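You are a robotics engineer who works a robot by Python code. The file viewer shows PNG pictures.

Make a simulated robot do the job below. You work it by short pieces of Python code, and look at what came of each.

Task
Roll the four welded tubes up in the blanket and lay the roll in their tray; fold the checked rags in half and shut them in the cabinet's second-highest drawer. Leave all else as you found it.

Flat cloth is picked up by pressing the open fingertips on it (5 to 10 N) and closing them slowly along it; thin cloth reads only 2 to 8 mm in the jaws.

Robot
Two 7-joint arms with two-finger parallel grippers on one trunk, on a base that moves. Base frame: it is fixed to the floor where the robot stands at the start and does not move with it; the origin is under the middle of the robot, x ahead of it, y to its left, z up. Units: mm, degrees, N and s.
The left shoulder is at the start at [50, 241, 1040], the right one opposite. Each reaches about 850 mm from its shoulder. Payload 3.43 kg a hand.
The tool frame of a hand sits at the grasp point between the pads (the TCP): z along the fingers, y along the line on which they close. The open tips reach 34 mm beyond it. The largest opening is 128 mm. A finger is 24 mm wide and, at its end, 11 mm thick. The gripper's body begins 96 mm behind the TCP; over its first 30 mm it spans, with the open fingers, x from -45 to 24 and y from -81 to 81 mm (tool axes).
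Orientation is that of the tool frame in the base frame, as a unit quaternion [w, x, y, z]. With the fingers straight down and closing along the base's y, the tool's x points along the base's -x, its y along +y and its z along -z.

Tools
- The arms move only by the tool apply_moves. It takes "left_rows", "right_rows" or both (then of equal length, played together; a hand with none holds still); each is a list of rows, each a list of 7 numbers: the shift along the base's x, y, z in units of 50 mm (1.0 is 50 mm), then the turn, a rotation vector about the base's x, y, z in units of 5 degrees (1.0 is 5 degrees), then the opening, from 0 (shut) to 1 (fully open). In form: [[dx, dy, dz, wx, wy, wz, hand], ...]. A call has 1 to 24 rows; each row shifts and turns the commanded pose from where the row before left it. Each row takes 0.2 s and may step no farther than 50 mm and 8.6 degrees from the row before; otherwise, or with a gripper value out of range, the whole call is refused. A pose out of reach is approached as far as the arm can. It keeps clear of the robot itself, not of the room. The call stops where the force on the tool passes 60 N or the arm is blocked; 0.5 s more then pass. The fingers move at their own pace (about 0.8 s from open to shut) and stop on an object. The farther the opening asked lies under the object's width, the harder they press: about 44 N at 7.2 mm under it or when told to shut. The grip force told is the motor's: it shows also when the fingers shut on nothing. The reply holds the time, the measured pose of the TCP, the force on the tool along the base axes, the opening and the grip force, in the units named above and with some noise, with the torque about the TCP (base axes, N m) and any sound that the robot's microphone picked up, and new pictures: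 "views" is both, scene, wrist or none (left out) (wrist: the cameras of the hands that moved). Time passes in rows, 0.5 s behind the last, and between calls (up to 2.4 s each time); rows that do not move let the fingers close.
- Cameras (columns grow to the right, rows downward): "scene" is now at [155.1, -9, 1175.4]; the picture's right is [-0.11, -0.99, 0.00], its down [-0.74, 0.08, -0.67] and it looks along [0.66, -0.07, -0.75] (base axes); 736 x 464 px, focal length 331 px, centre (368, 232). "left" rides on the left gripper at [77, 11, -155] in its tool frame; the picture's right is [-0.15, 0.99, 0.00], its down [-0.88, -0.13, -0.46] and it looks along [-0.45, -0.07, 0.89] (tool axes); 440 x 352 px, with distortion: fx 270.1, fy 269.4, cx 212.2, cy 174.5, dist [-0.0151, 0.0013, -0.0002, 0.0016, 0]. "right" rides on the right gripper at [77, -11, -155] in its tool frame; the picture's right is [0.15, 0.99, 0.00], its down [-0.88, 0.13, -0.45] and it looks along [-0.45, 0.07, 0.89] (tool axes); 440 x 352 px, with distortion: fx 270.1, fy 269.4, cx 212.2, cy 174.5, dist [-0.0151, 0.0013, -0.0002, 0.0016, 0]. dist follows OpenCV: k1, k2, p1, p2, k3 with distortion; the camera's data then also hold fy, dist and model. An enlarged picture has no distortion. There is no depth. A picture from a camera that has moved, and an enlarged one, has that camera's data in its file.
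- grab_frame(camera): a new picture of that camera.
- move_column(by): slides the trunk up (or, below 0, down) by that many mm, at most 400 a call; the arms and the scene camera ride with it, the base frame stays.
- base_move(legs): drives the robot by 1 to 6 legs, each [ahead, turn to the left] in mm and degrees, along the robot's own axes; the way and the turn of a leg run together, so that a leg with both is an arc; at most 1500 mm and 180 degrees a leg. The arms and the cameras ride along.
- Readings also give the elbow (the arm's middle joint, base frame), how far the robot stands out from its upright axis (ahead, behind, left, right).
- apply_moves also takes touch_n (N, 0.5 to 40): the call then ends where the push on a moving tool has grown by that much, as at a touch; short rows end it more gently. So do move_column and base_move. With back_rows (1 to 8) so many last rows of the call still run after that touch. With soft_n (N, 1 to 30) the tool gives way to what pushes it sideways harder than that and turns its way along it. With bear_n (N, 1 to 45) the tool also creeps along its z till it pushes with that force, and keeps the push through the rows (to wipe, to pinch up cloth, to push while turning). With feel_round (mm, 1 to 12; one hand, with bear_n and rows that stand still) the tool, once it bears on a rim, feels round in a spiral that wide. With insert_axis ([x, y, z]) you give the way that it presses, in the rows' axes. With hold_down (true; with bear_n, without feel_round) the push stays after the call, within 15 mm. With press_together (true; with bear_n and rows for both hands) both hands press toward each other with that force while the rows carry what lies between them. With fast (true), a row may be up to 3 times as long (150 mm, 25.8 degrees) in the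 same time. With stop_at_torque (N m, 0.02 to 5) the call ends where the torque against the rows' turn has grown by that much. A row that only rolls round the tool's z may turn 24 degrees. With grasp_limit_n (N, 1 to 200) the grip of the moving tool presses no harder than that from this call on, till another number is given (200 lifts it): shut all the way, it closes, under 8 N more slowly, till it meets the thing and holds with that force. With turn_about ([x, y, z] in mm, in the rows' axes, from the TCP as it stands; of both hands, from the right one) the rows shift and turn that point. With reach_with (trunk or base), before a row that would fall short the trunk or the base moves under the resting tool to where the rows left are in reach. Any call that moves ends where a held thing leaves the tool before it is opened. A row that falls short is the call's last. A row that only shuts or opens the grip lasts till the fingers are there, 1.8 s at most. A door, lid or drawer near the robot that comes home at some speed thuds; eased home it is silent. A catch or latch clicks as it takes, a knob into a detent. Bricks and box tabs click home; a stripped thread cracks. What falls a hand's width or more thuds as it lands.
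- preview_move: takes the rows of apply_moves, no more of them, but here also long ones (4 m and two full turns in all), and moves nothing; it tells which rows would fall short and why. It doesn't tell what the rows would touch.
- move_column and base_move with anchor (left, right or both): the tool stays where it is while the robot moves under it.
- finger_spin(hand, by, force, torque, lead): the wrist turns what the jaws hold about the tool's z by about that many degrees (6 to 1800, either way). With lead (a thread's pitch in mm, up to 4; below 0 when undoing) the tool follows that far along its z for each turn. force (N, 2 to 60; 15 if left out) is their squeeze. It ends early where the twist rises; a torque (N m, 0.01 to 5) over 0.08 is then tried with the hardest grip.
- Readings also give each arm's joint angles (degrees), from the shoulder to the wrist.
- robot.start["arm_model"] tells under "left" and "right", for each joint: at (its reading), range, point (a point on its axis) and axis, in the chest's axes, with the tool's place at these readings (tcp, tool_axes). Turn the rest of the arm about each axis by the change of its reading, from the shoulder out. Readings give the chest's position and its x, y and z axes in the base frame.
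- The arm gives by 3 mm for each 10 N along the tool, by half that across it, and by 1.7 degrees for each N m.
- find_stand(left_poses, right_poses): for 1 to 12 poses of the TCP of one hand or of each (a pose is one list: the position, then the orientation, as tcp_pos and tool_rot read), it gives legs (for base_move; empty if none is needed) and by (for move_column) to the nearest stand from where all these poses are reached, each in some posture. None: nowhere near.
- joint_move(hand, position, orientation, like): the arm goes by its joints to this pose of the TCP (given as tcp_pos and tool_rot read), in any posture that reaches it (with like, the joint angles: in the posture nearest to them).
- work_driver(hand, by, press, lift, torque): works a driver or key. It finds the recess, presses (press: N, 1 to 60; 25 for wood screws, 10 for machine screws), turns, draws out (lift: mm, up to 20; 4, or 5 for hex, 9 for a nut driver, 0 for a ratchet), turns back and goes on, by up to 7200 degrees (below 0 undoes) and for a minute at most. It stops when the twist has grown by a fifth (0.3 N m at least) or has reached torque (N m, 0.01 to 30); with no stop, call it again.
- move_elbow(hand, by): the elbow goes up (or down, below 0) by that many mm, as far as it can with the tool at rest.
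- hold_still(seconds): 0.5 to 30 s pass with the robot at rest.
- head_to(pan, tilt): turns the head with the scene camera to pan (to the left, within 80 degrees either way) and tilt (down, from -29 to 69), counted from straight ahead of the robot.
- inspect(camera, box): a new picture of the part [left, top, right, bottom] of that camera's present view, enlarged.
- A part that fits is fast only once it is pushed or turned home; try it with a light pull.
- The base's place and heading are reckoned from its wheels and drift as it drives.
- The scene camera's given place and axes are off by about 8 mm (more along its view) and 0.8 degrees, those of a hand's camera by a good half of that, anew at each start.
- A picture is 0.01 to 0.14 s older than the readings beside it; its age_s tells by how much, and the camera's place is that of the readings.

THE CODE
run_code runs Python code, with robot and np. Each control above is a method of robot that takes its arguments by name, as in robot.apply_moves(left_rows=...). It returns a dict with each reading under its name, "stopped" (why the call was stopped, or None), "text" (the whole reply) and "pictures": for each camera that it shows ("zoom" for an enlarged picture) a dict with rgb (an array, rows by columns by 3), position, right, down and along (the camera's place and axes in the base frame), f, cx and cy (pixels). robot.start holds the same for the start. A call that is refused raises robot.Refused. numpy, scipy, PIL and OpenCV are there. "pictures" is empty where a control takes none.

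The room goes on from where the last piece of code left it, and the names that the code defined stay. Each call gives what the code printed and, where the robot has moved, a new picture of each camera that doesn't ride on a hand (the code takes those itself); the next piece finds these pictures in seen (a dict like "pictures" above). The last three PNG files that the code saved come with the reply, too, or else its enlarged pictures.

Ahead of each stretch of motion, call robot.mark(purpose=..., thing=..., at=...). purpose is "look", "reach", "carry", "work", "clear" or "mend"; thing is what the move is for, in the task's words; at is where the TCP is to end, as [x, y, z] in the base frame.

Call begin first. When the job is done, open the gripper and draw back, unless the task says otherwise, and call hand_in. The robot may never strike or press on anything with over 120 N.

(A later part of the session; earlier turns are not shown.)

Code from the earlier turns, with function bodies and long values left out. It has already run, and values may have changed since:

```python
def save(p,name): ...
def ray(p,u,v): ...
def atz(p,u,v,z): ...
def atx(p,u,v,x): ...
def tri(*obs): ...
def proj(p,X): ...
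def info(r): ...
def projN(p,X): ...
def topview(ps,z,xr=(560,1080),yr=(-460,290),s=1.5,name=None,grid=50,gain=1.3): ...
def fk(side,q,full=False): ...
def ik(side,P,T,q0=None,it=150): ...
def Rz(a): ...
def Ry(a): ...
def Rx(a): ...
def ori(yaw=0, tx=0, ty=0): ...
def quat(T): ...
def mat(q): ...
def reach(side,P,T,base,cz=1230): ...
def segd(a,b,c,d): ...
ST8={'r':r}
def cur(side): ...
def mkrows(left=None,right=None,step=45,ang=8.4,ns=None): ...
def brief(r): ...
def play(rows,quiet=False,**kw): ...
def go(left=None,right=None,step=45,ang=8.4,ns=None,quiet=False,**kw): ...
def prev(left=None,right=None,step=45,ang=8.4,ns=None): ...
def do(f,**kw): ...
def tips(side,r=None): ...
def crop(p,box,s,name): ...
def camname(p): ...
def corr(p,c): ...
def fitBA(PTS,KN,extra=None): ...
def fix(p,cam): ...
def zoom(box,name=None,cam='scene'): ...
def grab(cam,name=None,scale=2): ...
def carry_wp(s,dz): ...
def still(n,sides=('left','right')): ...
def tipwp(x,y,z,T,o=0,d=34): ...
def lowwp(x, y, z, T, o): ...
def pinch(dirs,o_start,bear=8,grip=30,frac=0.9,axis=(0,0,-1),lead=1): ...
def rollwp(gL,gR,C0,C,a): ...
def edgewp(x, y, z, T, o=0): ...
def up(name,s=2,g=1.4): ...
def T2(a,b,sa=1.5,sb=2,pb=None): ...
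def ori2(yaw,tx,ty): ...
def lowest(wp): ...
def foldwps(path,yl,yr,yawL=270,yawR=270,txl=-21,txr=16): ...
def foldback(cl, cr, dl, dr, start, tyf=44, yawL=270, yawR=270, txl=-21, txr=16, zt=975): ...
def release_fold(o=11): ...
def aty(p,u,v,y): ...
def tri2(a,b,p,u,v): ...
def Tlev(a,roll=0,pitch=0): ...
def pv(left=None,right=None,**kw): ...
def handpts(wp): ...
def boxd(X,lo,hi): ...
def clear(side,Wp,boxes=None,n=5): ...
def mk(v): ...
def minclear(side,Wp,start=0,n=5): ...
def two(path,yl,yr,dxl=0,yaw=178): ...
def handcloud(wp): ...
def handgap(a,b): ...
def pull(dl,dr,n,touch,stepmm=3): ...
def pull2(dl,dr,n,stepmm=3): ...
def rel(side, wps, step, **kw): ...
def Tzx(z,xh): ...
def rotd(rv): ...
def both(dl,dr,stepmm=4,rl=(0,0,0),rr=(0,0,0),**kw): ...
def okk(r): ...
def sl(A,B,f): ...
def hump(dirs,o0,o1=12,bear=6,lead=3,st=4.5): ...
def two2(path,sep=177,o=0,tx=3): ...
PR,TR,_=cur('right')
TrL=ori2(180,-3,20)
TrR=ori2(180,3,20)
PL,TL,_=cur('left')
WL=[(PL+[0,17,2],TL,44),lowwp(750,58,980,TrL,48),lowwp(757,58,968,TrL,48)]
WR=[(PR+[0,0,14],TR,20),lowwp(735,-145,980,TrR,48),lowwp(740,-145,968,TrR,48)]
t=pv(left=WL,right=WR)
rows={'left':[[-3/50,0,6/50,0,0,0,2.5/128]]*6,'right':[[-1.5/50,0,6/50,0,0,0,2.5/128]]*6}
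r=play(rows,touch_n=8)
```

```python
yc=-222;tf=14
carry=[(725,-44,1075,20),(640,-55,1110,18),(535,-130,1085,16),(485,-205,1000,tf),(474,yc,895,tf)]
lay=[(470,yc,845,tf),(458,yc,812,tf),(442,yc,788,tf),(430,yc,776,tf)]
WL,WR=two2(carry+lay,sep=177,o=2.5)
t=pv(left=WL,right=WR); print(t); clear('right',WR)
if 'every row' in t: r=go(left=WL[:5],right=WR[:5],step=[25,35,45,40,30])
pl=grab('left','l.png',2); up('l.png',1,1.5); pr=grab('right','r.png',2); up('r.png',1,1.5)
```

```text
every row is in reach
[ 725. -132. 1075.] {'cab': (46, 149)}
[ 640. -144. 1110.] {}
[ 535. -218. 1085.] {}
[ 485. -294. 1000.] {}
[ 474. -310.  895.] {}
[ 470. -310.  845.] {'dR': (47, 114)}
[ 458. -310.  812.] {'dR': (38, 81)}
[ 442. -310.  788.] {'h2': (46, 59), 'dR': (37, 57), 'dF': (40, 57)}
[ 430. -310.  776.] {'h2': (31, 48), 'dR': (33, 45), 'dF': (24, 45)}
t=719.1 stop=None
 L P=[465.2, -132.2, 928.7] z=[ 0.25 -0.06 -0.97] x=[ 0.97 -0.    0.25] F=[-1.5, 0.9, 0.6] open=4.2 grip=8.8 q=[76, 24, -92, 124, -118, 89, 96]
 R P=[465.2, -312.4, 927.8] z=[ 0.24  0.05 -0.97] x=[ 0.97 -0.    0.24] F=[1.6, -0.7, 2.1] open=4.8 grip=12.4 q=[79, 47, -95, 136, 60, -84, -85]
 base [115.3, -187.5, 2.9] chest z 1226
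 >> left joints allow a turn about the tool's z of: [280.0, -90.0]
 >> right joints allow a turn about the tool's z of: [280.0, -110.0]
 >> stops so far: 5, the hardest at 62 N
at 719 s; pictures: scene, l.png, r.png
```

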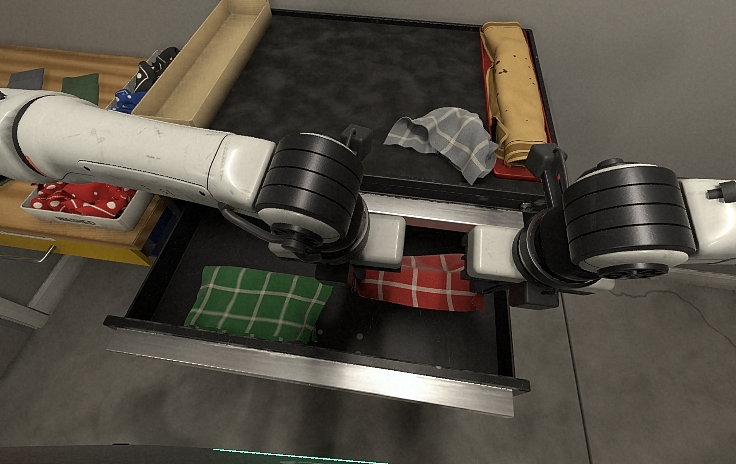

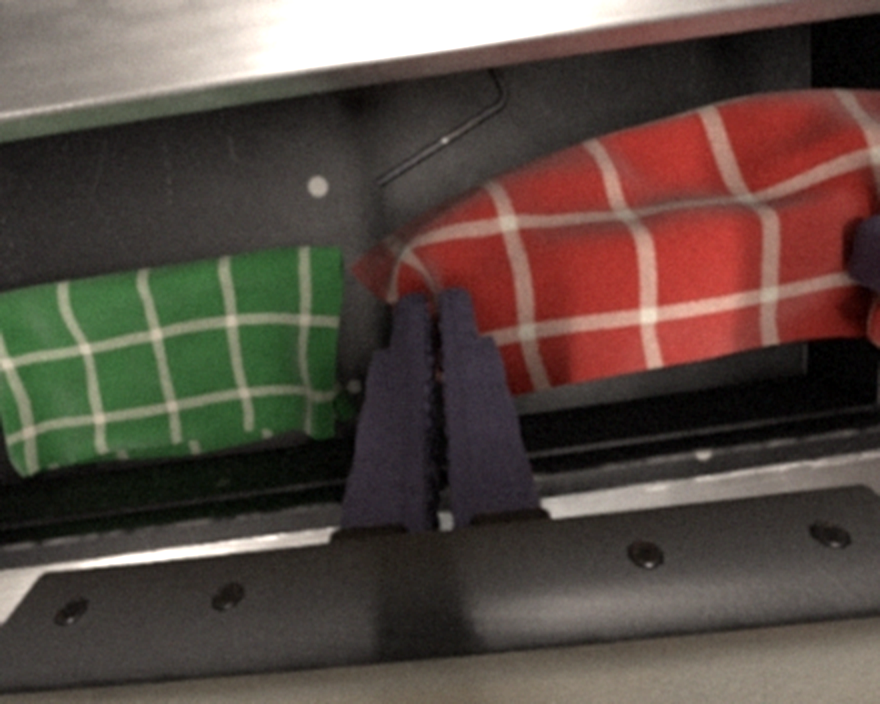

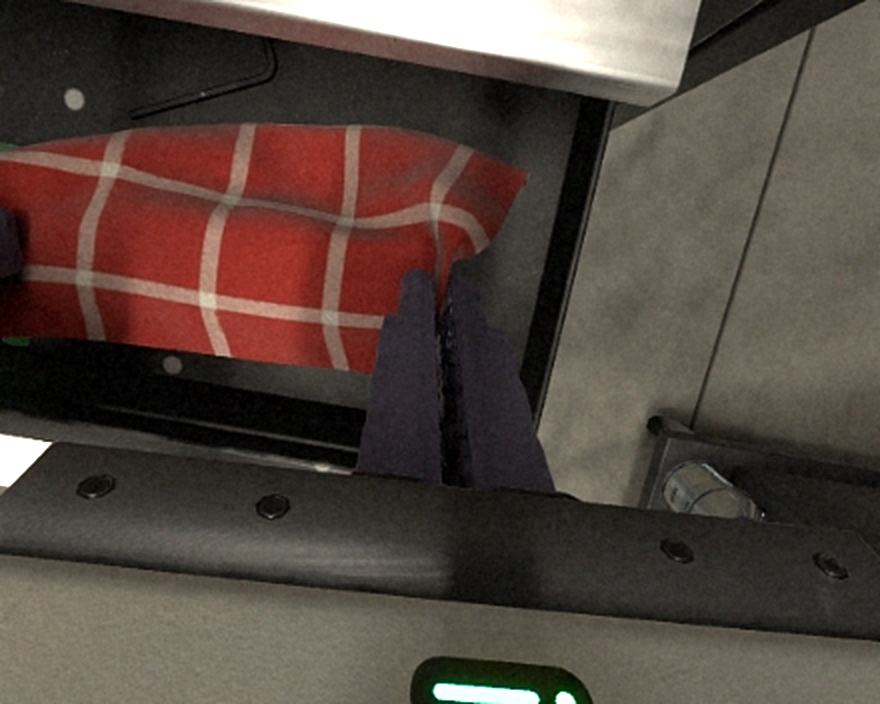

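```python
print(tri((pl,493/2,182/2),(pr,122/2,131/2)),tri((pl,592/2,141/2),(pr,247/2,125/2)),tri((pl,708/2,107/2),(pr,353/2,127/2)))
lay=[(484,yc,862,tf),(466,yc,822,tf),(446,yc,792,tf),(428,yc,776,tf)]
WL,WR=two2(lay,sep=177,o=2.5)
r=go(left=WL,right=WR,step=[20,14,10,8])
pl=grab('left','l.png',2); up('l.png',1,1.5); pr=grab('right','r.png',2); up('r.png',1,1.5)
```

```text
(array([ 521.008, -167.692,  861.542]), [0.7, 0.7]) (array([ 532.481, -215.829,  847.592]), [0.3, 0.3]) (array([ 537.623, -264.127,  855.176]), [0.3, 0.3])
t=722.4 stop=None
 L P=[420.1, -131.6, 808.7] z=[ 0.24 -0.05 -0.97] x=[ 0.97 -0.    0.24] F=[2.1, 1.1, 1.6] open=4.2 grip=8.1 q=[63, 22, -105, 120, -138, 82, 102]
 R P=[420.1, -311.9, 809.1] z=[ 0.24  0.05 -0.97] x=[ 0.97 -0.    0.24] F=[0.3, -0.4, -0.6] open=4.8 grip=12.4 q=[63, 44, -108, 132, 35, -77, -78]
 base [115.3, -187.5, 2.9] chest z 1224
 >> left joints allow a turn about the tool's z of: [320.0, -100.0]
 >> right joints allow a turn about the tool's z of: [320.0, -120.0]
 >> stops so far: 5, the hardest at 62 N
at 722 s; pictures: scene, l.png, r.png
```

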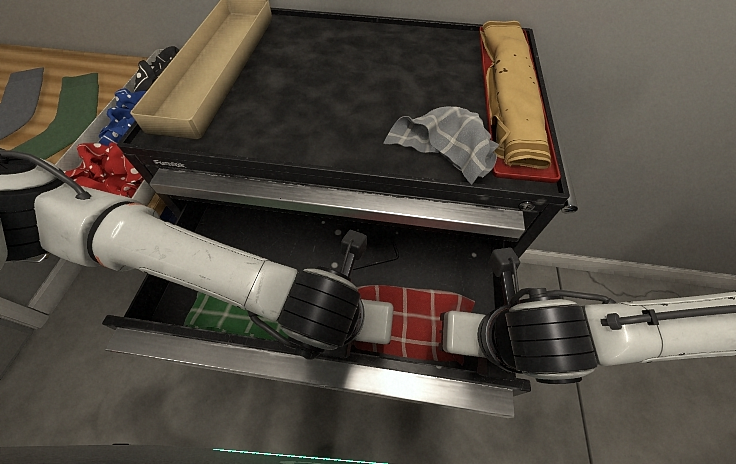

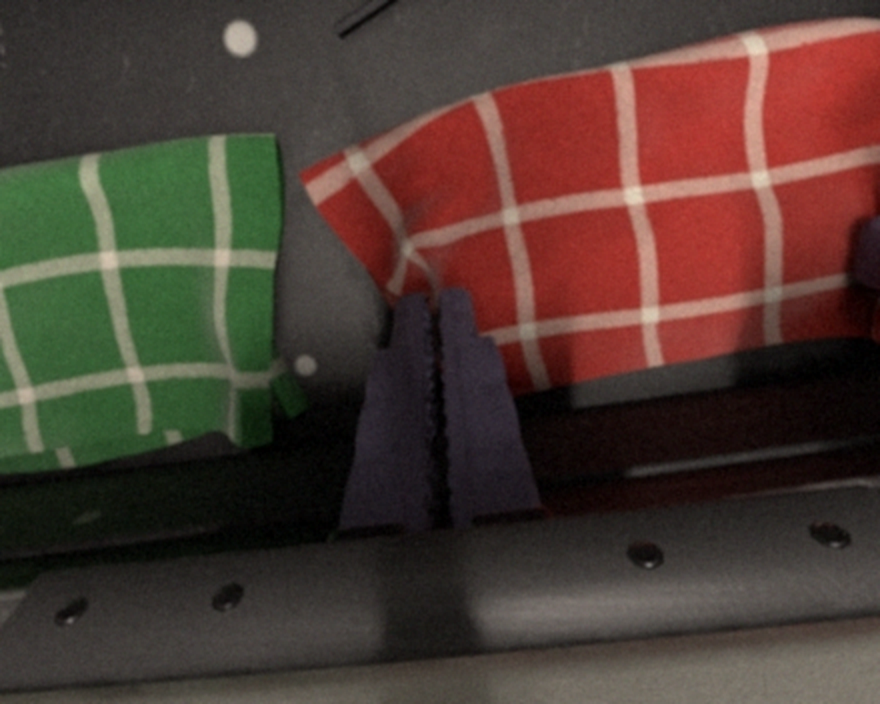

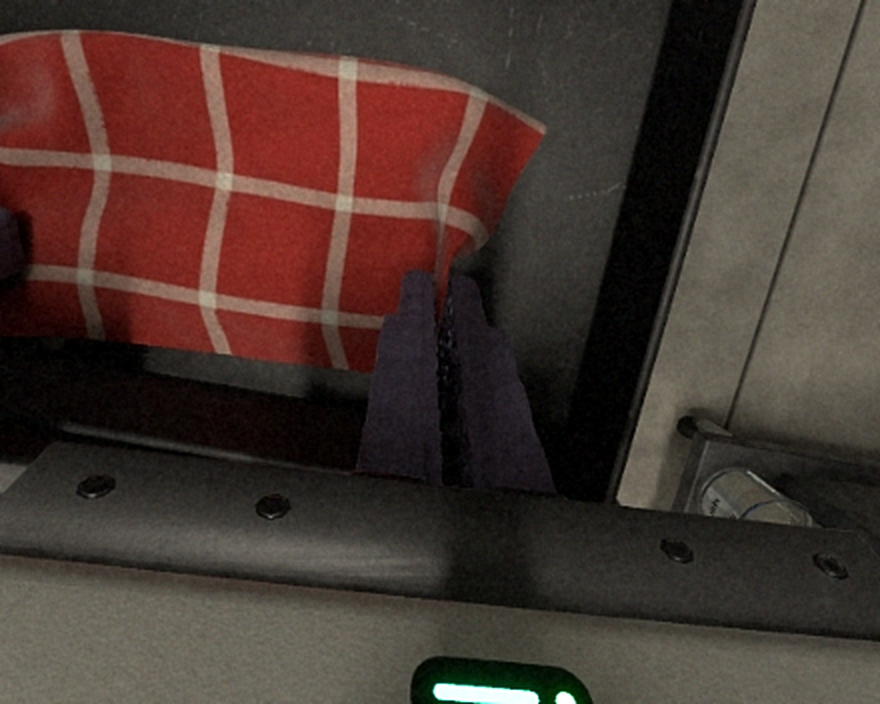

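```python
robot.mark(purpose="clear",thing="checked rags",at=[432.0,-120.0,870.0])
WL=[tipwp(428,yc+88.5+17,779,ori2(180,-3,tf),40),tipwp(436,yc+88.5+17,835,ori2(180,-3,tf),40)]
WR=[tipwp(428,yc-88.5-14,779,ori2(180,3,tf),36),tipwp(436,yc-88.5-14,835,ori2(180,3,tf),36)]
clear('right',WR)
r=go(left=WL,right=WR,step=[6,25])
pl=grab('left','l.png',2); up('l.png',1,1.5); pr=grab('right','r.png',2); up('r.png',1,1.5)
```

```text
[ 428. -324.  779.] {'h2': (29, 49), 'dR': (7, 46), 'dF': (23, 46)}
[ 436. -324.  835.] {'h2': (37, 62), 'dR': (7, 62), 'dF': (31, 62)}
t=724.1 stop=None
 L P=[428.0, -114.5, 868.1] z=[ 0.24 -0.06 -0.97] x=[0.97 0.   0.24] F=[-1.6, 1.9, -1.4] open=40.3 grip=0.0 q=[70, 26, -100, 128, -130, 86, 101]
 R P=[427.8, -326.5, 868.2] z=[ 0.24  0.05 -0.97] x=[0.97 0.   0.24] F=[1.2, -0.1, -1.6] open=36.2 grip=0.1 q=[70, 49, -103, 139, 45, -81, -81]
 base [115.3, -187.5, 2.9] chest z 1224
 >> left joints allow a turn about the tool's z of: [320.0, -110.0]
 >> right joints allow a turn about the tool's z of: [310.0, -120.0]
 >> stops so far: 5, the hardest at 62 N
at 724 s; pictures: scene, l.png, r.png
```

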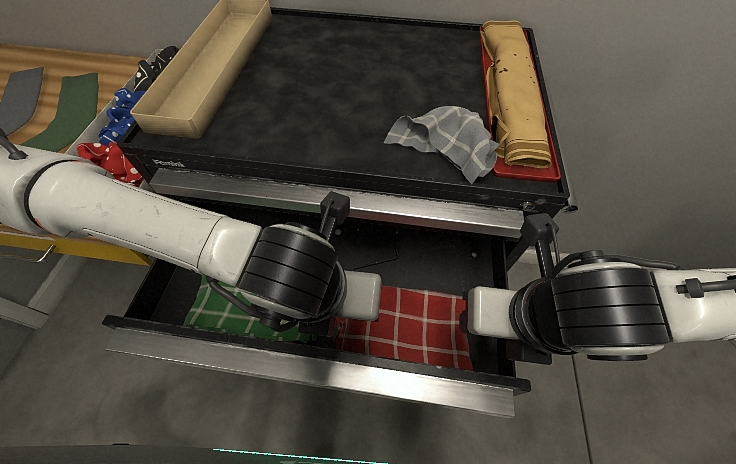

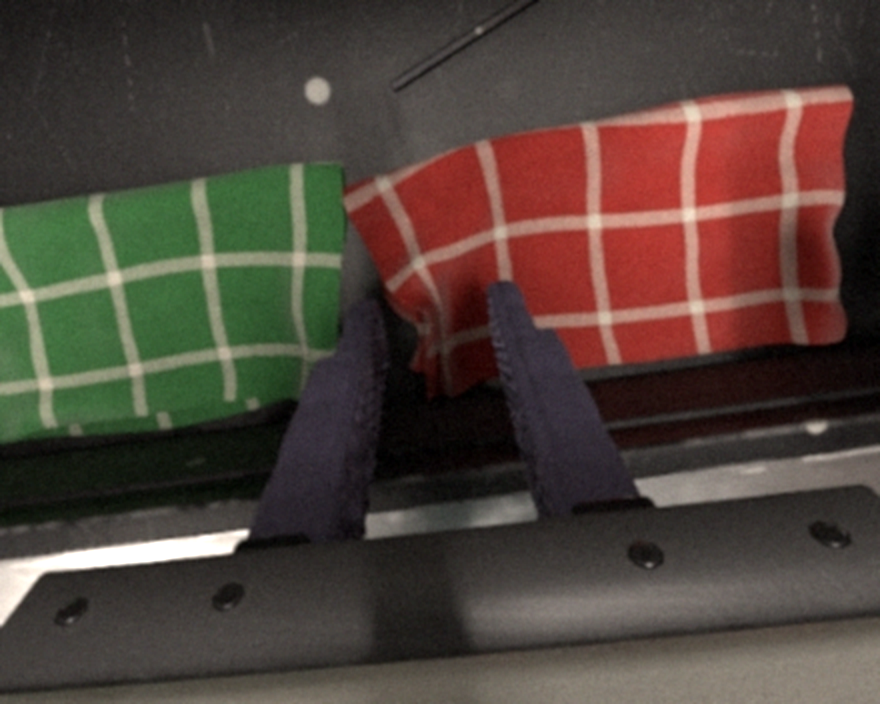

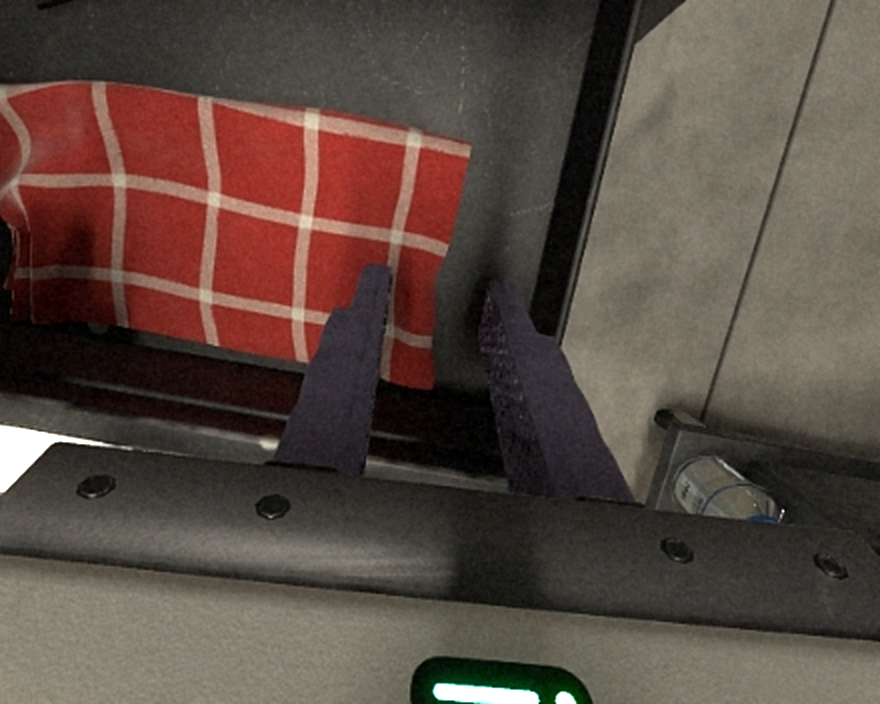

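```python
pzl=zoom((160,110,280,206),'zl.png',cam='left'); up('zl.png',2,2.4)
pzs=zoom((300,300,400,370),'zs.png'); up('zs.png',1.5,2.4)
for u,v in ((345,195),(388,290),(412,368),(430,398),(447,397),(440,335),(338,355),(345,165)): print((u,v),np.round(atz(pl,u/2,v/2,772),1))
```

```text
(345, 195) [491.3 -83.4 772. ]
(388, 290) [443.3 -95.9 772. ]
(412, 368) [ 401.8 -101.2  772. ]
(430, 398) [ 384.3 -107.8  772. ]
(447, 397) [ 383.4 -116.7  772. ]
(440, 335) [ 416.6 -118.   772. ]
(338, 355) [414.6 -65.2 772. ]
(345, 165) [504.8 -86.  772. ]
at 724 s; pictures: zl.png, zs.png
```

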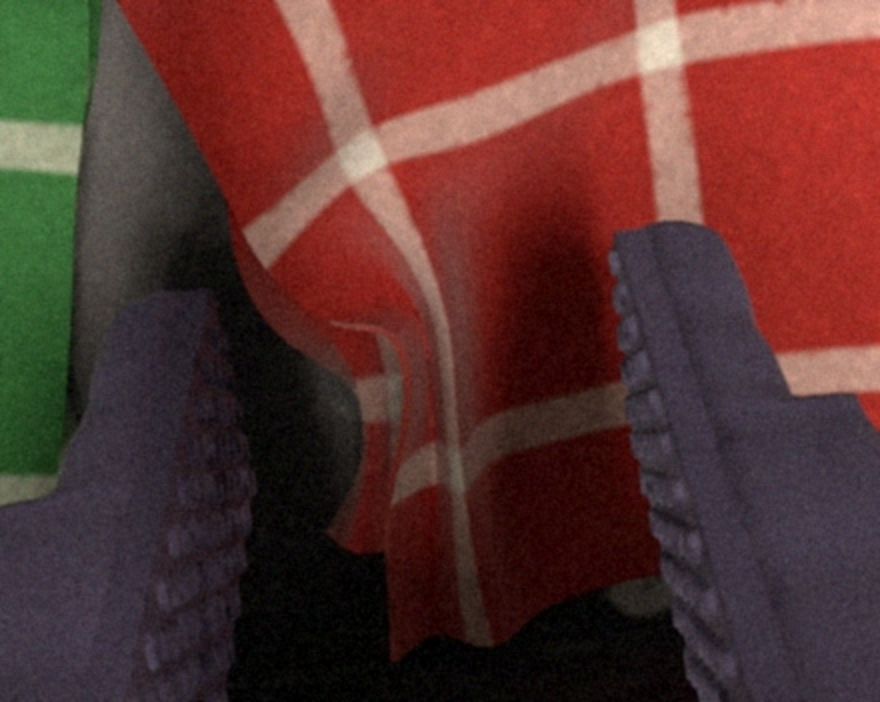

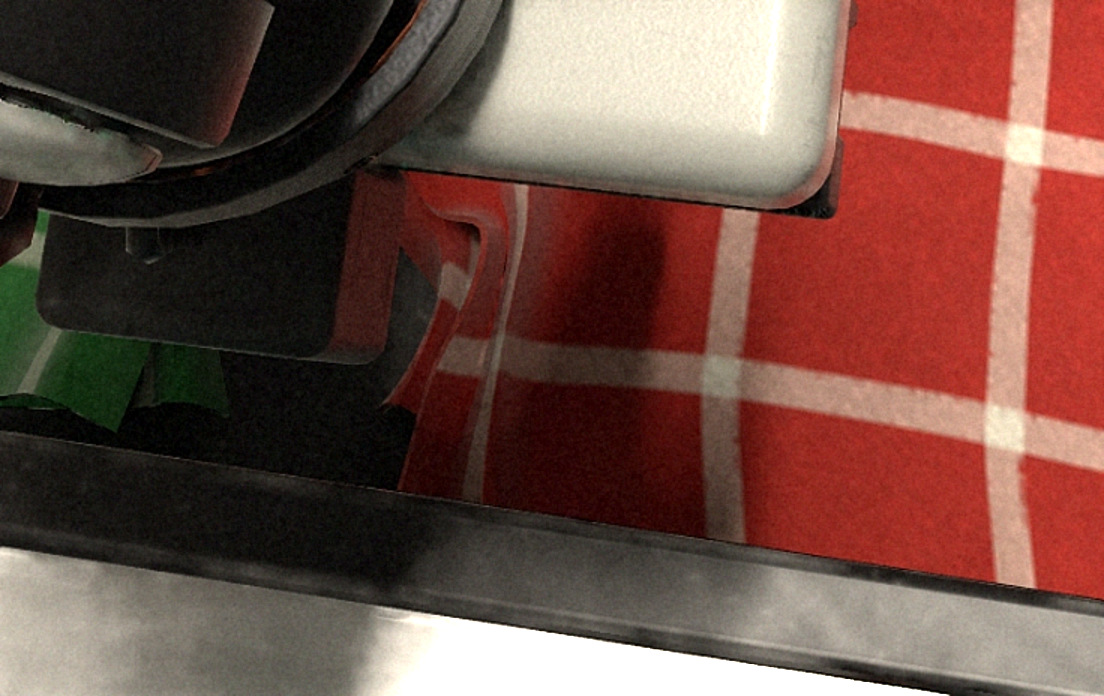

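```python
TsL=ori2(180,-4,10); TsR=ori2(180,4,10)
WL=[lowwp(410,-138,800,TsL,0),lowwp(406,-146,775,TsL,0)]
WR=[lowwp(420,-318,800,TsR,0),lowwp(418,-314,775,TsR,0)]
t=pv(left=WL+[lowwp(406,-95,765,TsL,0)],right=WR+[lowwp(418,-314,765,TsR,0)]); print(t,handgap(WL[-1],WR[-1])); clear('left',WL)
if 'every row' in t:
    robot.mark(purpose="work",thing="checked rags",at=[float(x) for x in lowwp(406,-95,770,TsL,0)[0]])
    r=go(left=WL,right=WR,step=[14,9],quiet=True)
    rows={'left':[[0,0,0,0,0,0,0]]*3+[[0,6.5/50,0,0,0,0,0]]*8,'right':[[0,0,0,0,0,0,0]]*11}
    r=play(rows,bear_n=4,insert_axis=[0,0,-1]); print(lowest(cur('left')),lowest(cur('right')))
pl=grab('left','l.png',2); up('l.png',1,1.8)
```

```text
every row is in reach 25
[ 421. -138.  802.] {'h2': (34, 76), 'dF': (28, 74)}
[ 417. -146.  777.] {'h2': (24, 51), 'dF': (18, 49)}
t=728.3 stop=None
 L P=[410.3, -91.9, 798.0] z=[ 0.18 -0.06 -0.98] x=[ 0.98 -0.    0.18] F=[-0.2, -1.9, -0.3] open=0.0 grip=34.0 q=[62, 31, -106, 123, -138, 76, 97]
 R P=[422.8, -316.5, 796.8] z=[ 0.17  0.07 -0.98] x=[0.99 0.   0.17] F=[1.0, -0.5, 3.8] open=0.0 grip=30.9 q=[62, 45, -107, 128, 40, -71, -83]
 base [115.3, -187.5, 2.9] chest z 1230
 >> left joints allow a turn about the tool's z of: [310.0, -110.0]
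 >> right joints allow a turn about the tool's z of: [330.0, -120.0]
 >> stops so far: 5, the hardest at 62 N
(762.0, 879.2) (760.8, 878.1)
at 728 s; pictures: scene, l.png
```

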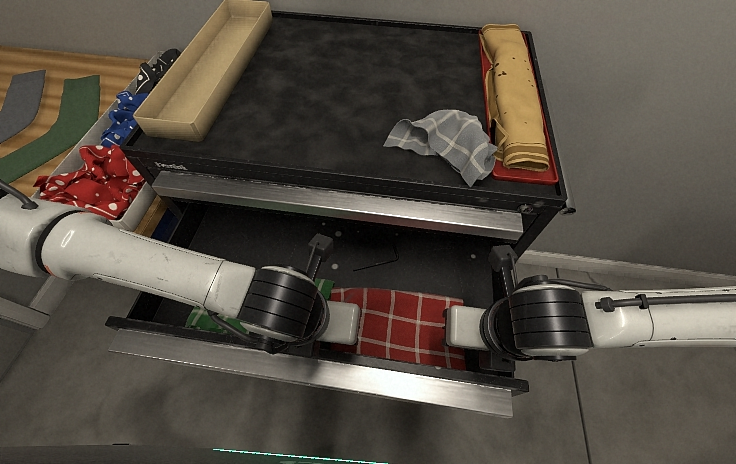

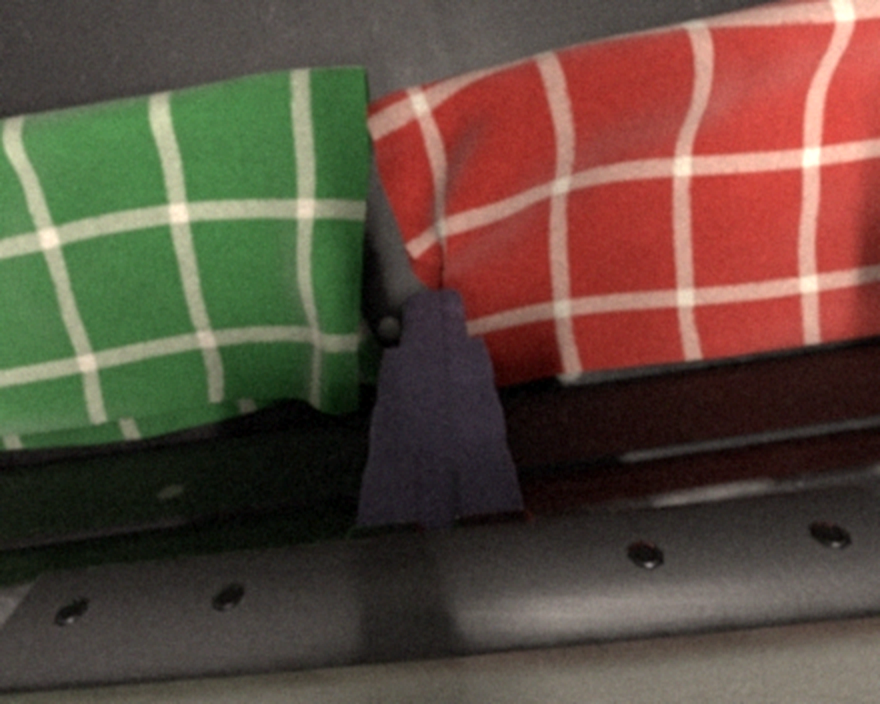

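```python
PL,TL,_=cur('left'); PR,TR,_=cur('right')
robot.mark(purpose="clear",thing="checked rags",at=[float(x) for x in PL+[10,0,75]])
r=go(left=[(PL+[0,0,20],TL,0),(PL+[10,0,75],TL,40)],right=[(PR+[0,0,20],TR,0),(PR+[10,0,75],TR,0)],step=[10,28],quiet=True)
pzl=zoom((160,110,280,206),'zl.png',cam='left'); up('zl.png',2,2.4)
pl=grab('left','l.png',2); up('l.png',1,1.8)
```

```text
at 730 s; pictures: scene, zl.png, l.png
```

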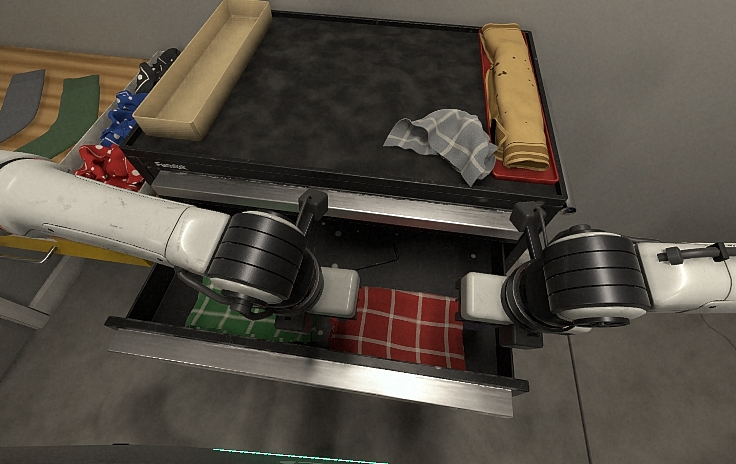

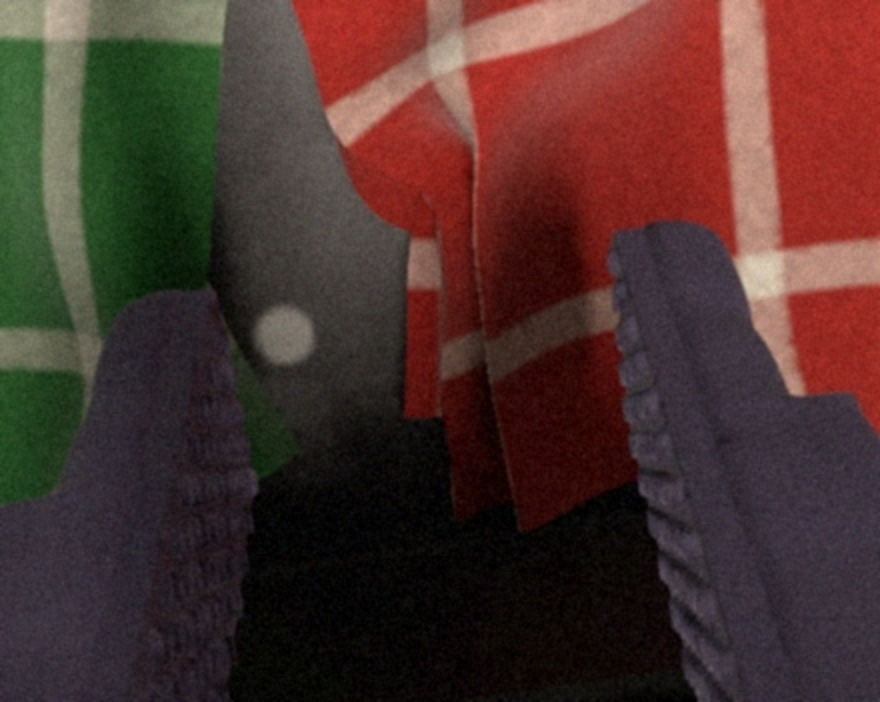

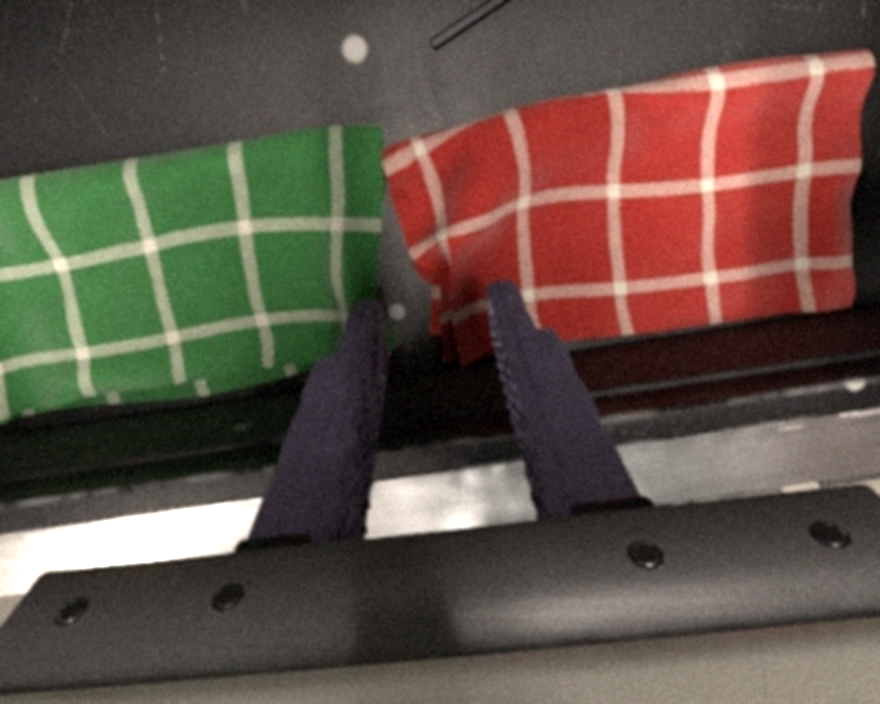

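```python
PL,TL,_=cur('left'); PR,TR,_=cur('right')
WL=[tipwp(450,-70,980,ori2(180,-6,10),30),tipwp(560,-40,1060,ori2(180,-12,12),26),tipwp(650,-60,1085,ori2(180,-18,12),26)]
WR=[tipwp(460,-310,980,ori2(180,4,10),30),tipwp(580,-285,1060,ori2(180,6,10),50),tipwp(680,-262,1065,ori2(180,6,12),56)]
t=pv(left=WL,right=WR); print(t,[handgap(a,b) for a,b in zip(WL,WR)]); clear('left',WL); clear('right',WR)
robot.mark(purpose="mend",thing="checked rags",at=[float(x) for x in WR[-1][0]])
if 'every row' in t: r=go(left=WL,right=WR,step=45,quiet=True)
pl=grab('left','l.png',2); up('l.png',1,1.6); pr=grab('right','r.png',2); up('r.png',1,1.6)
pzs=zoom((375,95,515,190),'zs.png'); up('zs.png',1.5,1.8)
```

```text
every row is in reach [102, 126, 102]
[450. -70. 980.] {'h2': (55, 141), 'dF': (49, 139)}
[ 560.  -40. 1060.] {}
[ 650.  -60. 1085.] {}
[ 460. -310.  980.] {'dR': (47, 139), 'dF': (59, 139)}
[ 580. -285. 1060.] {'tray': (46, 157)}
[ 680. -262. 1065.] {'tray': (37, 154)}
at 733 s; pictures: scene, l.png, r.png, zs.png
```

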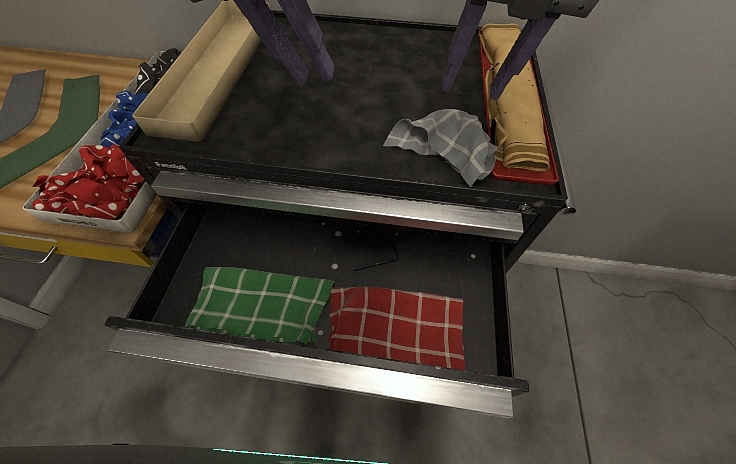

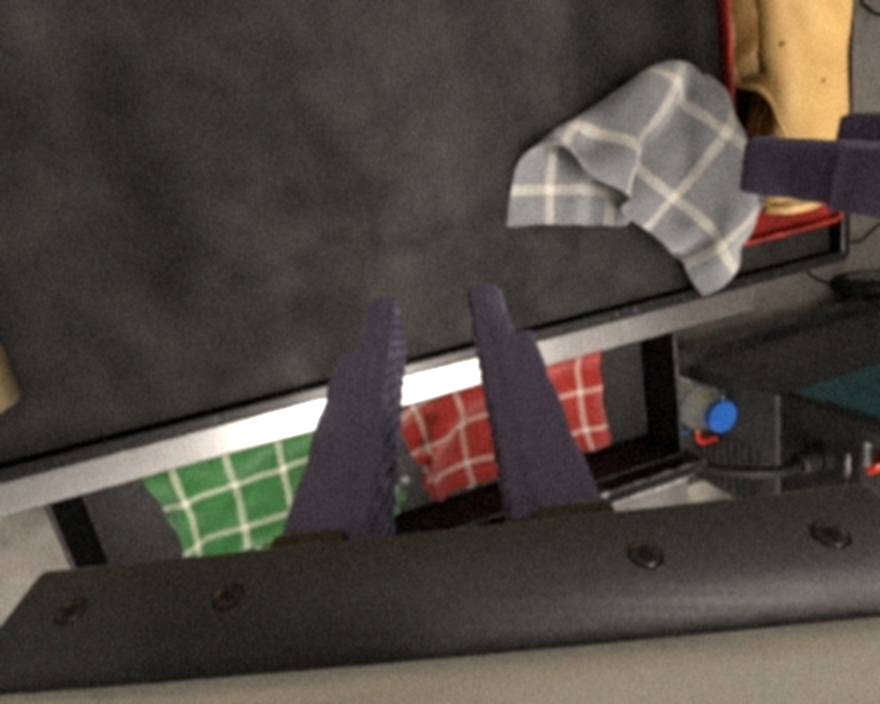

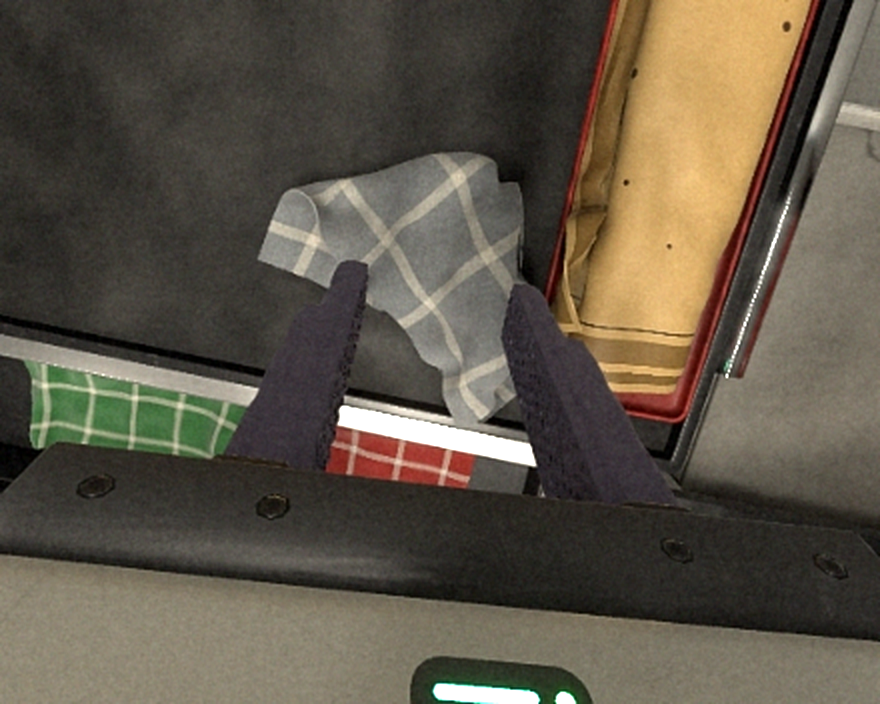

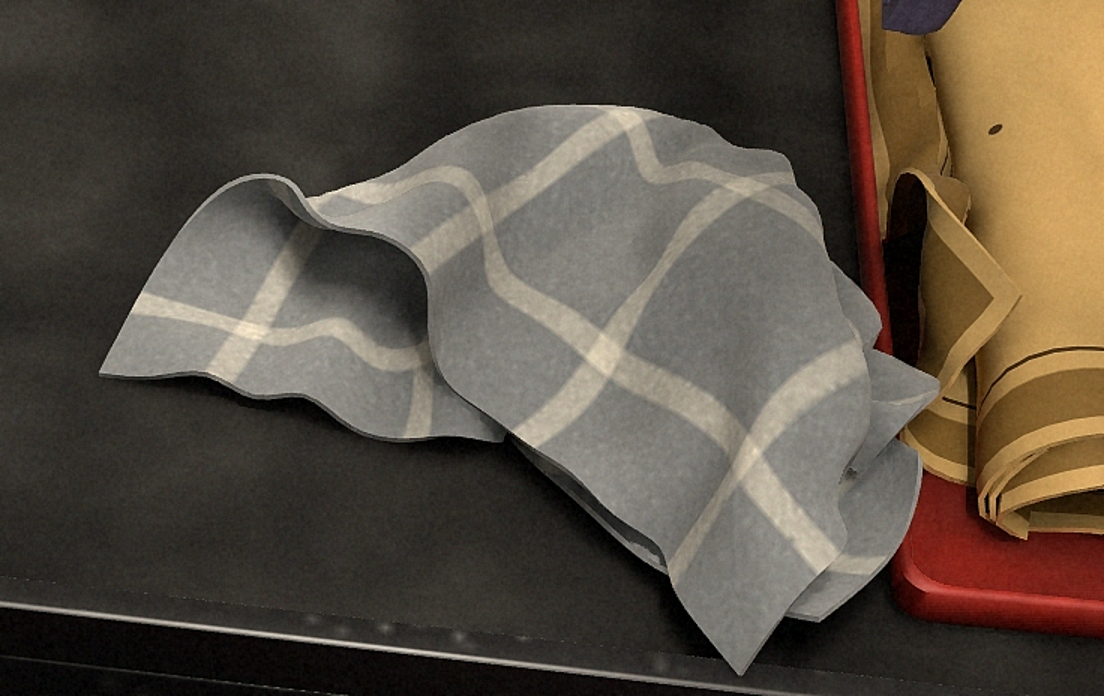

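```python
ps=grab('scene','a.png',2); pr=grab('right','b.png',2); pl=grab('left','c.png',2)
print(cur('left'),cur('right'))
print(ST8['r']['text'])
```

```text
(array([ 643.5,  -49.8, 1116.2]), array([[ 0.979, -0.06 ,  0.196],
       [ 0.005, -0.95 , -0.311],
       [ 0.205,  0.306, -0.93 ]]), 26.2) (array([ 672.9, -265.1, 1098.3]), array([[ 0.977,  0.025,  0.212],
       [ 0.003, -0.994,  0.107],
       [ 0.213, -0.104, -0.971]]), 54.4)
time: 732.9
left_tcp_pos: [643.5, -49.8, 1116.2]
left_tool_rot: [0.157, 0.982, -0.014, 0.102]
left_force: [-2.2, 0.4, -0.7]
left_moment: [-0.12, -0.24, 0.12]
left_opening: 26.2
left_grasp_force: 0.1
left_joint angles: [90.8, 34.9, -71.7, 89.6, -87.3, 87.2, 50.6]
left_elbow: [406.0, 235.0, 1239.0]
right_tcp_pos: [672.9, -265.1, 1098.3]
right_tool_rot: [-0.053, 0.993, 0.007, 0.107]
right_force: [-1.0, -0.1, 0.4]
right_moment: [-0.14, -0.18, 0.02]
right_opening: 54.4
right_grasp_force: 0.1
right_joint angles: [96.2, 28.1, -81.2, 84.9, 86.9, -90.7, -120.9]
right_elbow: [463.0, -536.0, 1263.0]
left joints allow a turn about the tool's z of: [220.0, -120.0]
right joints allow a turn about the tool's z of: [290.0, -50.0]
trunk travel left (down, up): [-401.0, 0.0]
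robot x, y, heading: [115.3, -187.5, 2.9]
stands out: [620.0, 280.0, 470.0, 440.0]
chest position: [112.7, -184.2, 1229.6]
chest axes: [[0.9986, 0.0527, 0.0001], [-0.0527, 0.9986, 0.0], [-0.0001, 0.0, 1.0]]
head pan, tilt: [3.9, 57.9]
stops so far: 5, the hardest at 62 N
at 733 s; pictures: a.png, b.png, c.png
```

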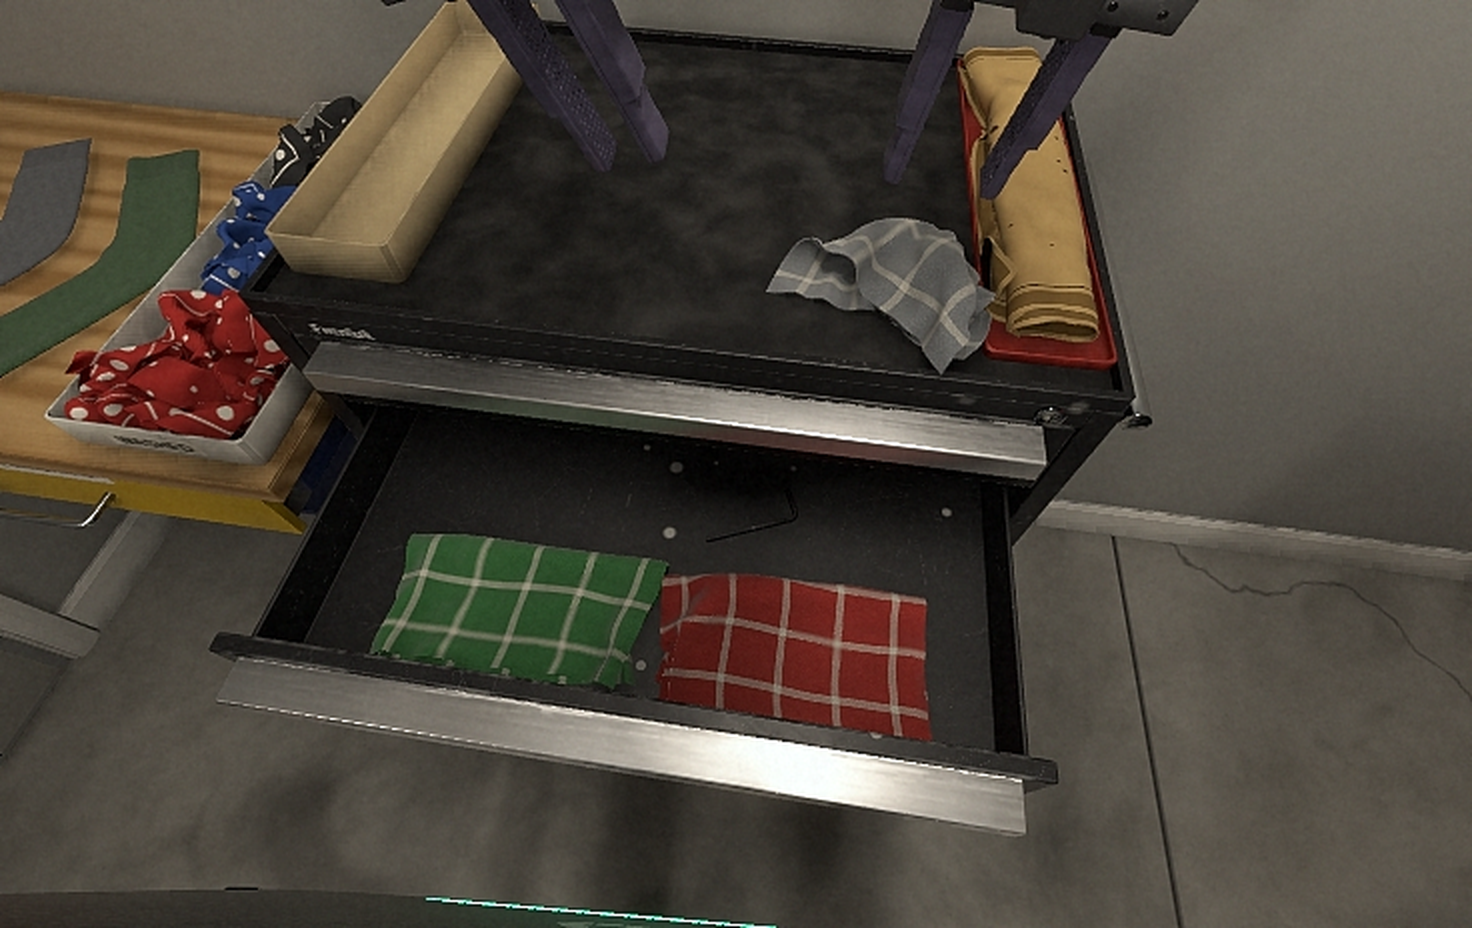

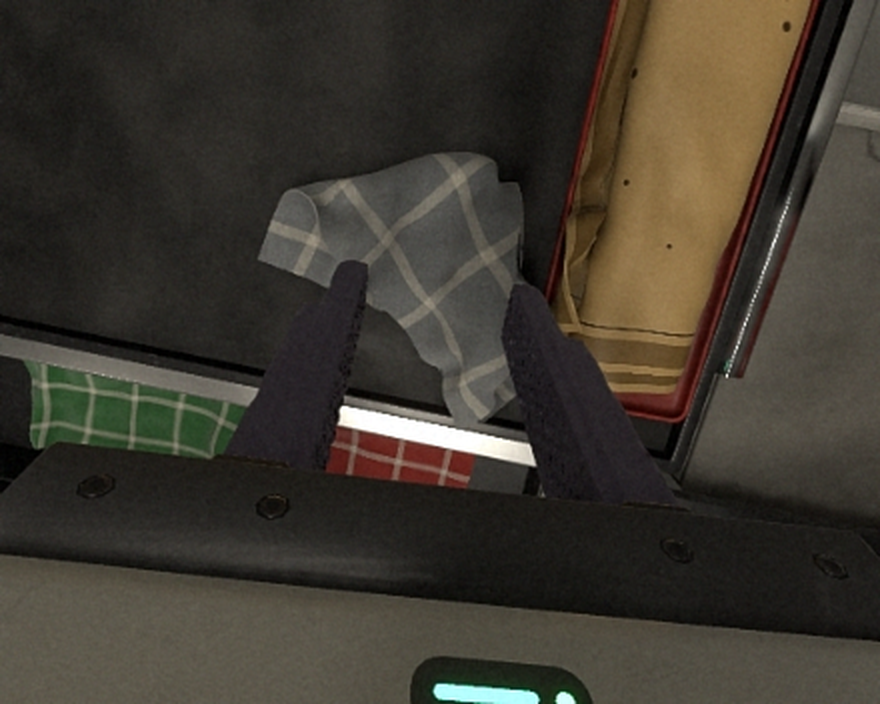

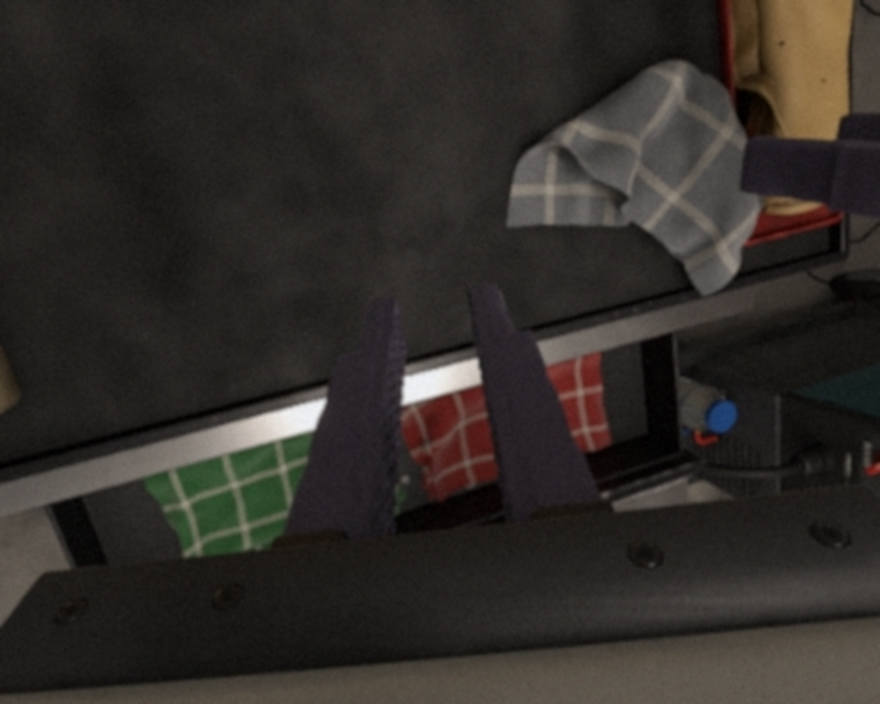

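```python
z1=zoom([60,165,133,223],'a.png','right'); up('a.png',2,3.0)
z2=zoom([300,185,373,243],'b.png','right'); up('b.png',2,3.0)
z3=zoom([380,90,440,138],'c.png','left'); up('c.png',2,3.0)
print(z1['position'],z1['rgb'].shape,z1['f'],z3['position'])
```

```text
[ 715.366 -266.083 1271.973] (351, 440, 3) 1603.8 [ 694.988   -8.256 1280.45 ]
at 733 s; pictures: a.png, b.png, c.png
```

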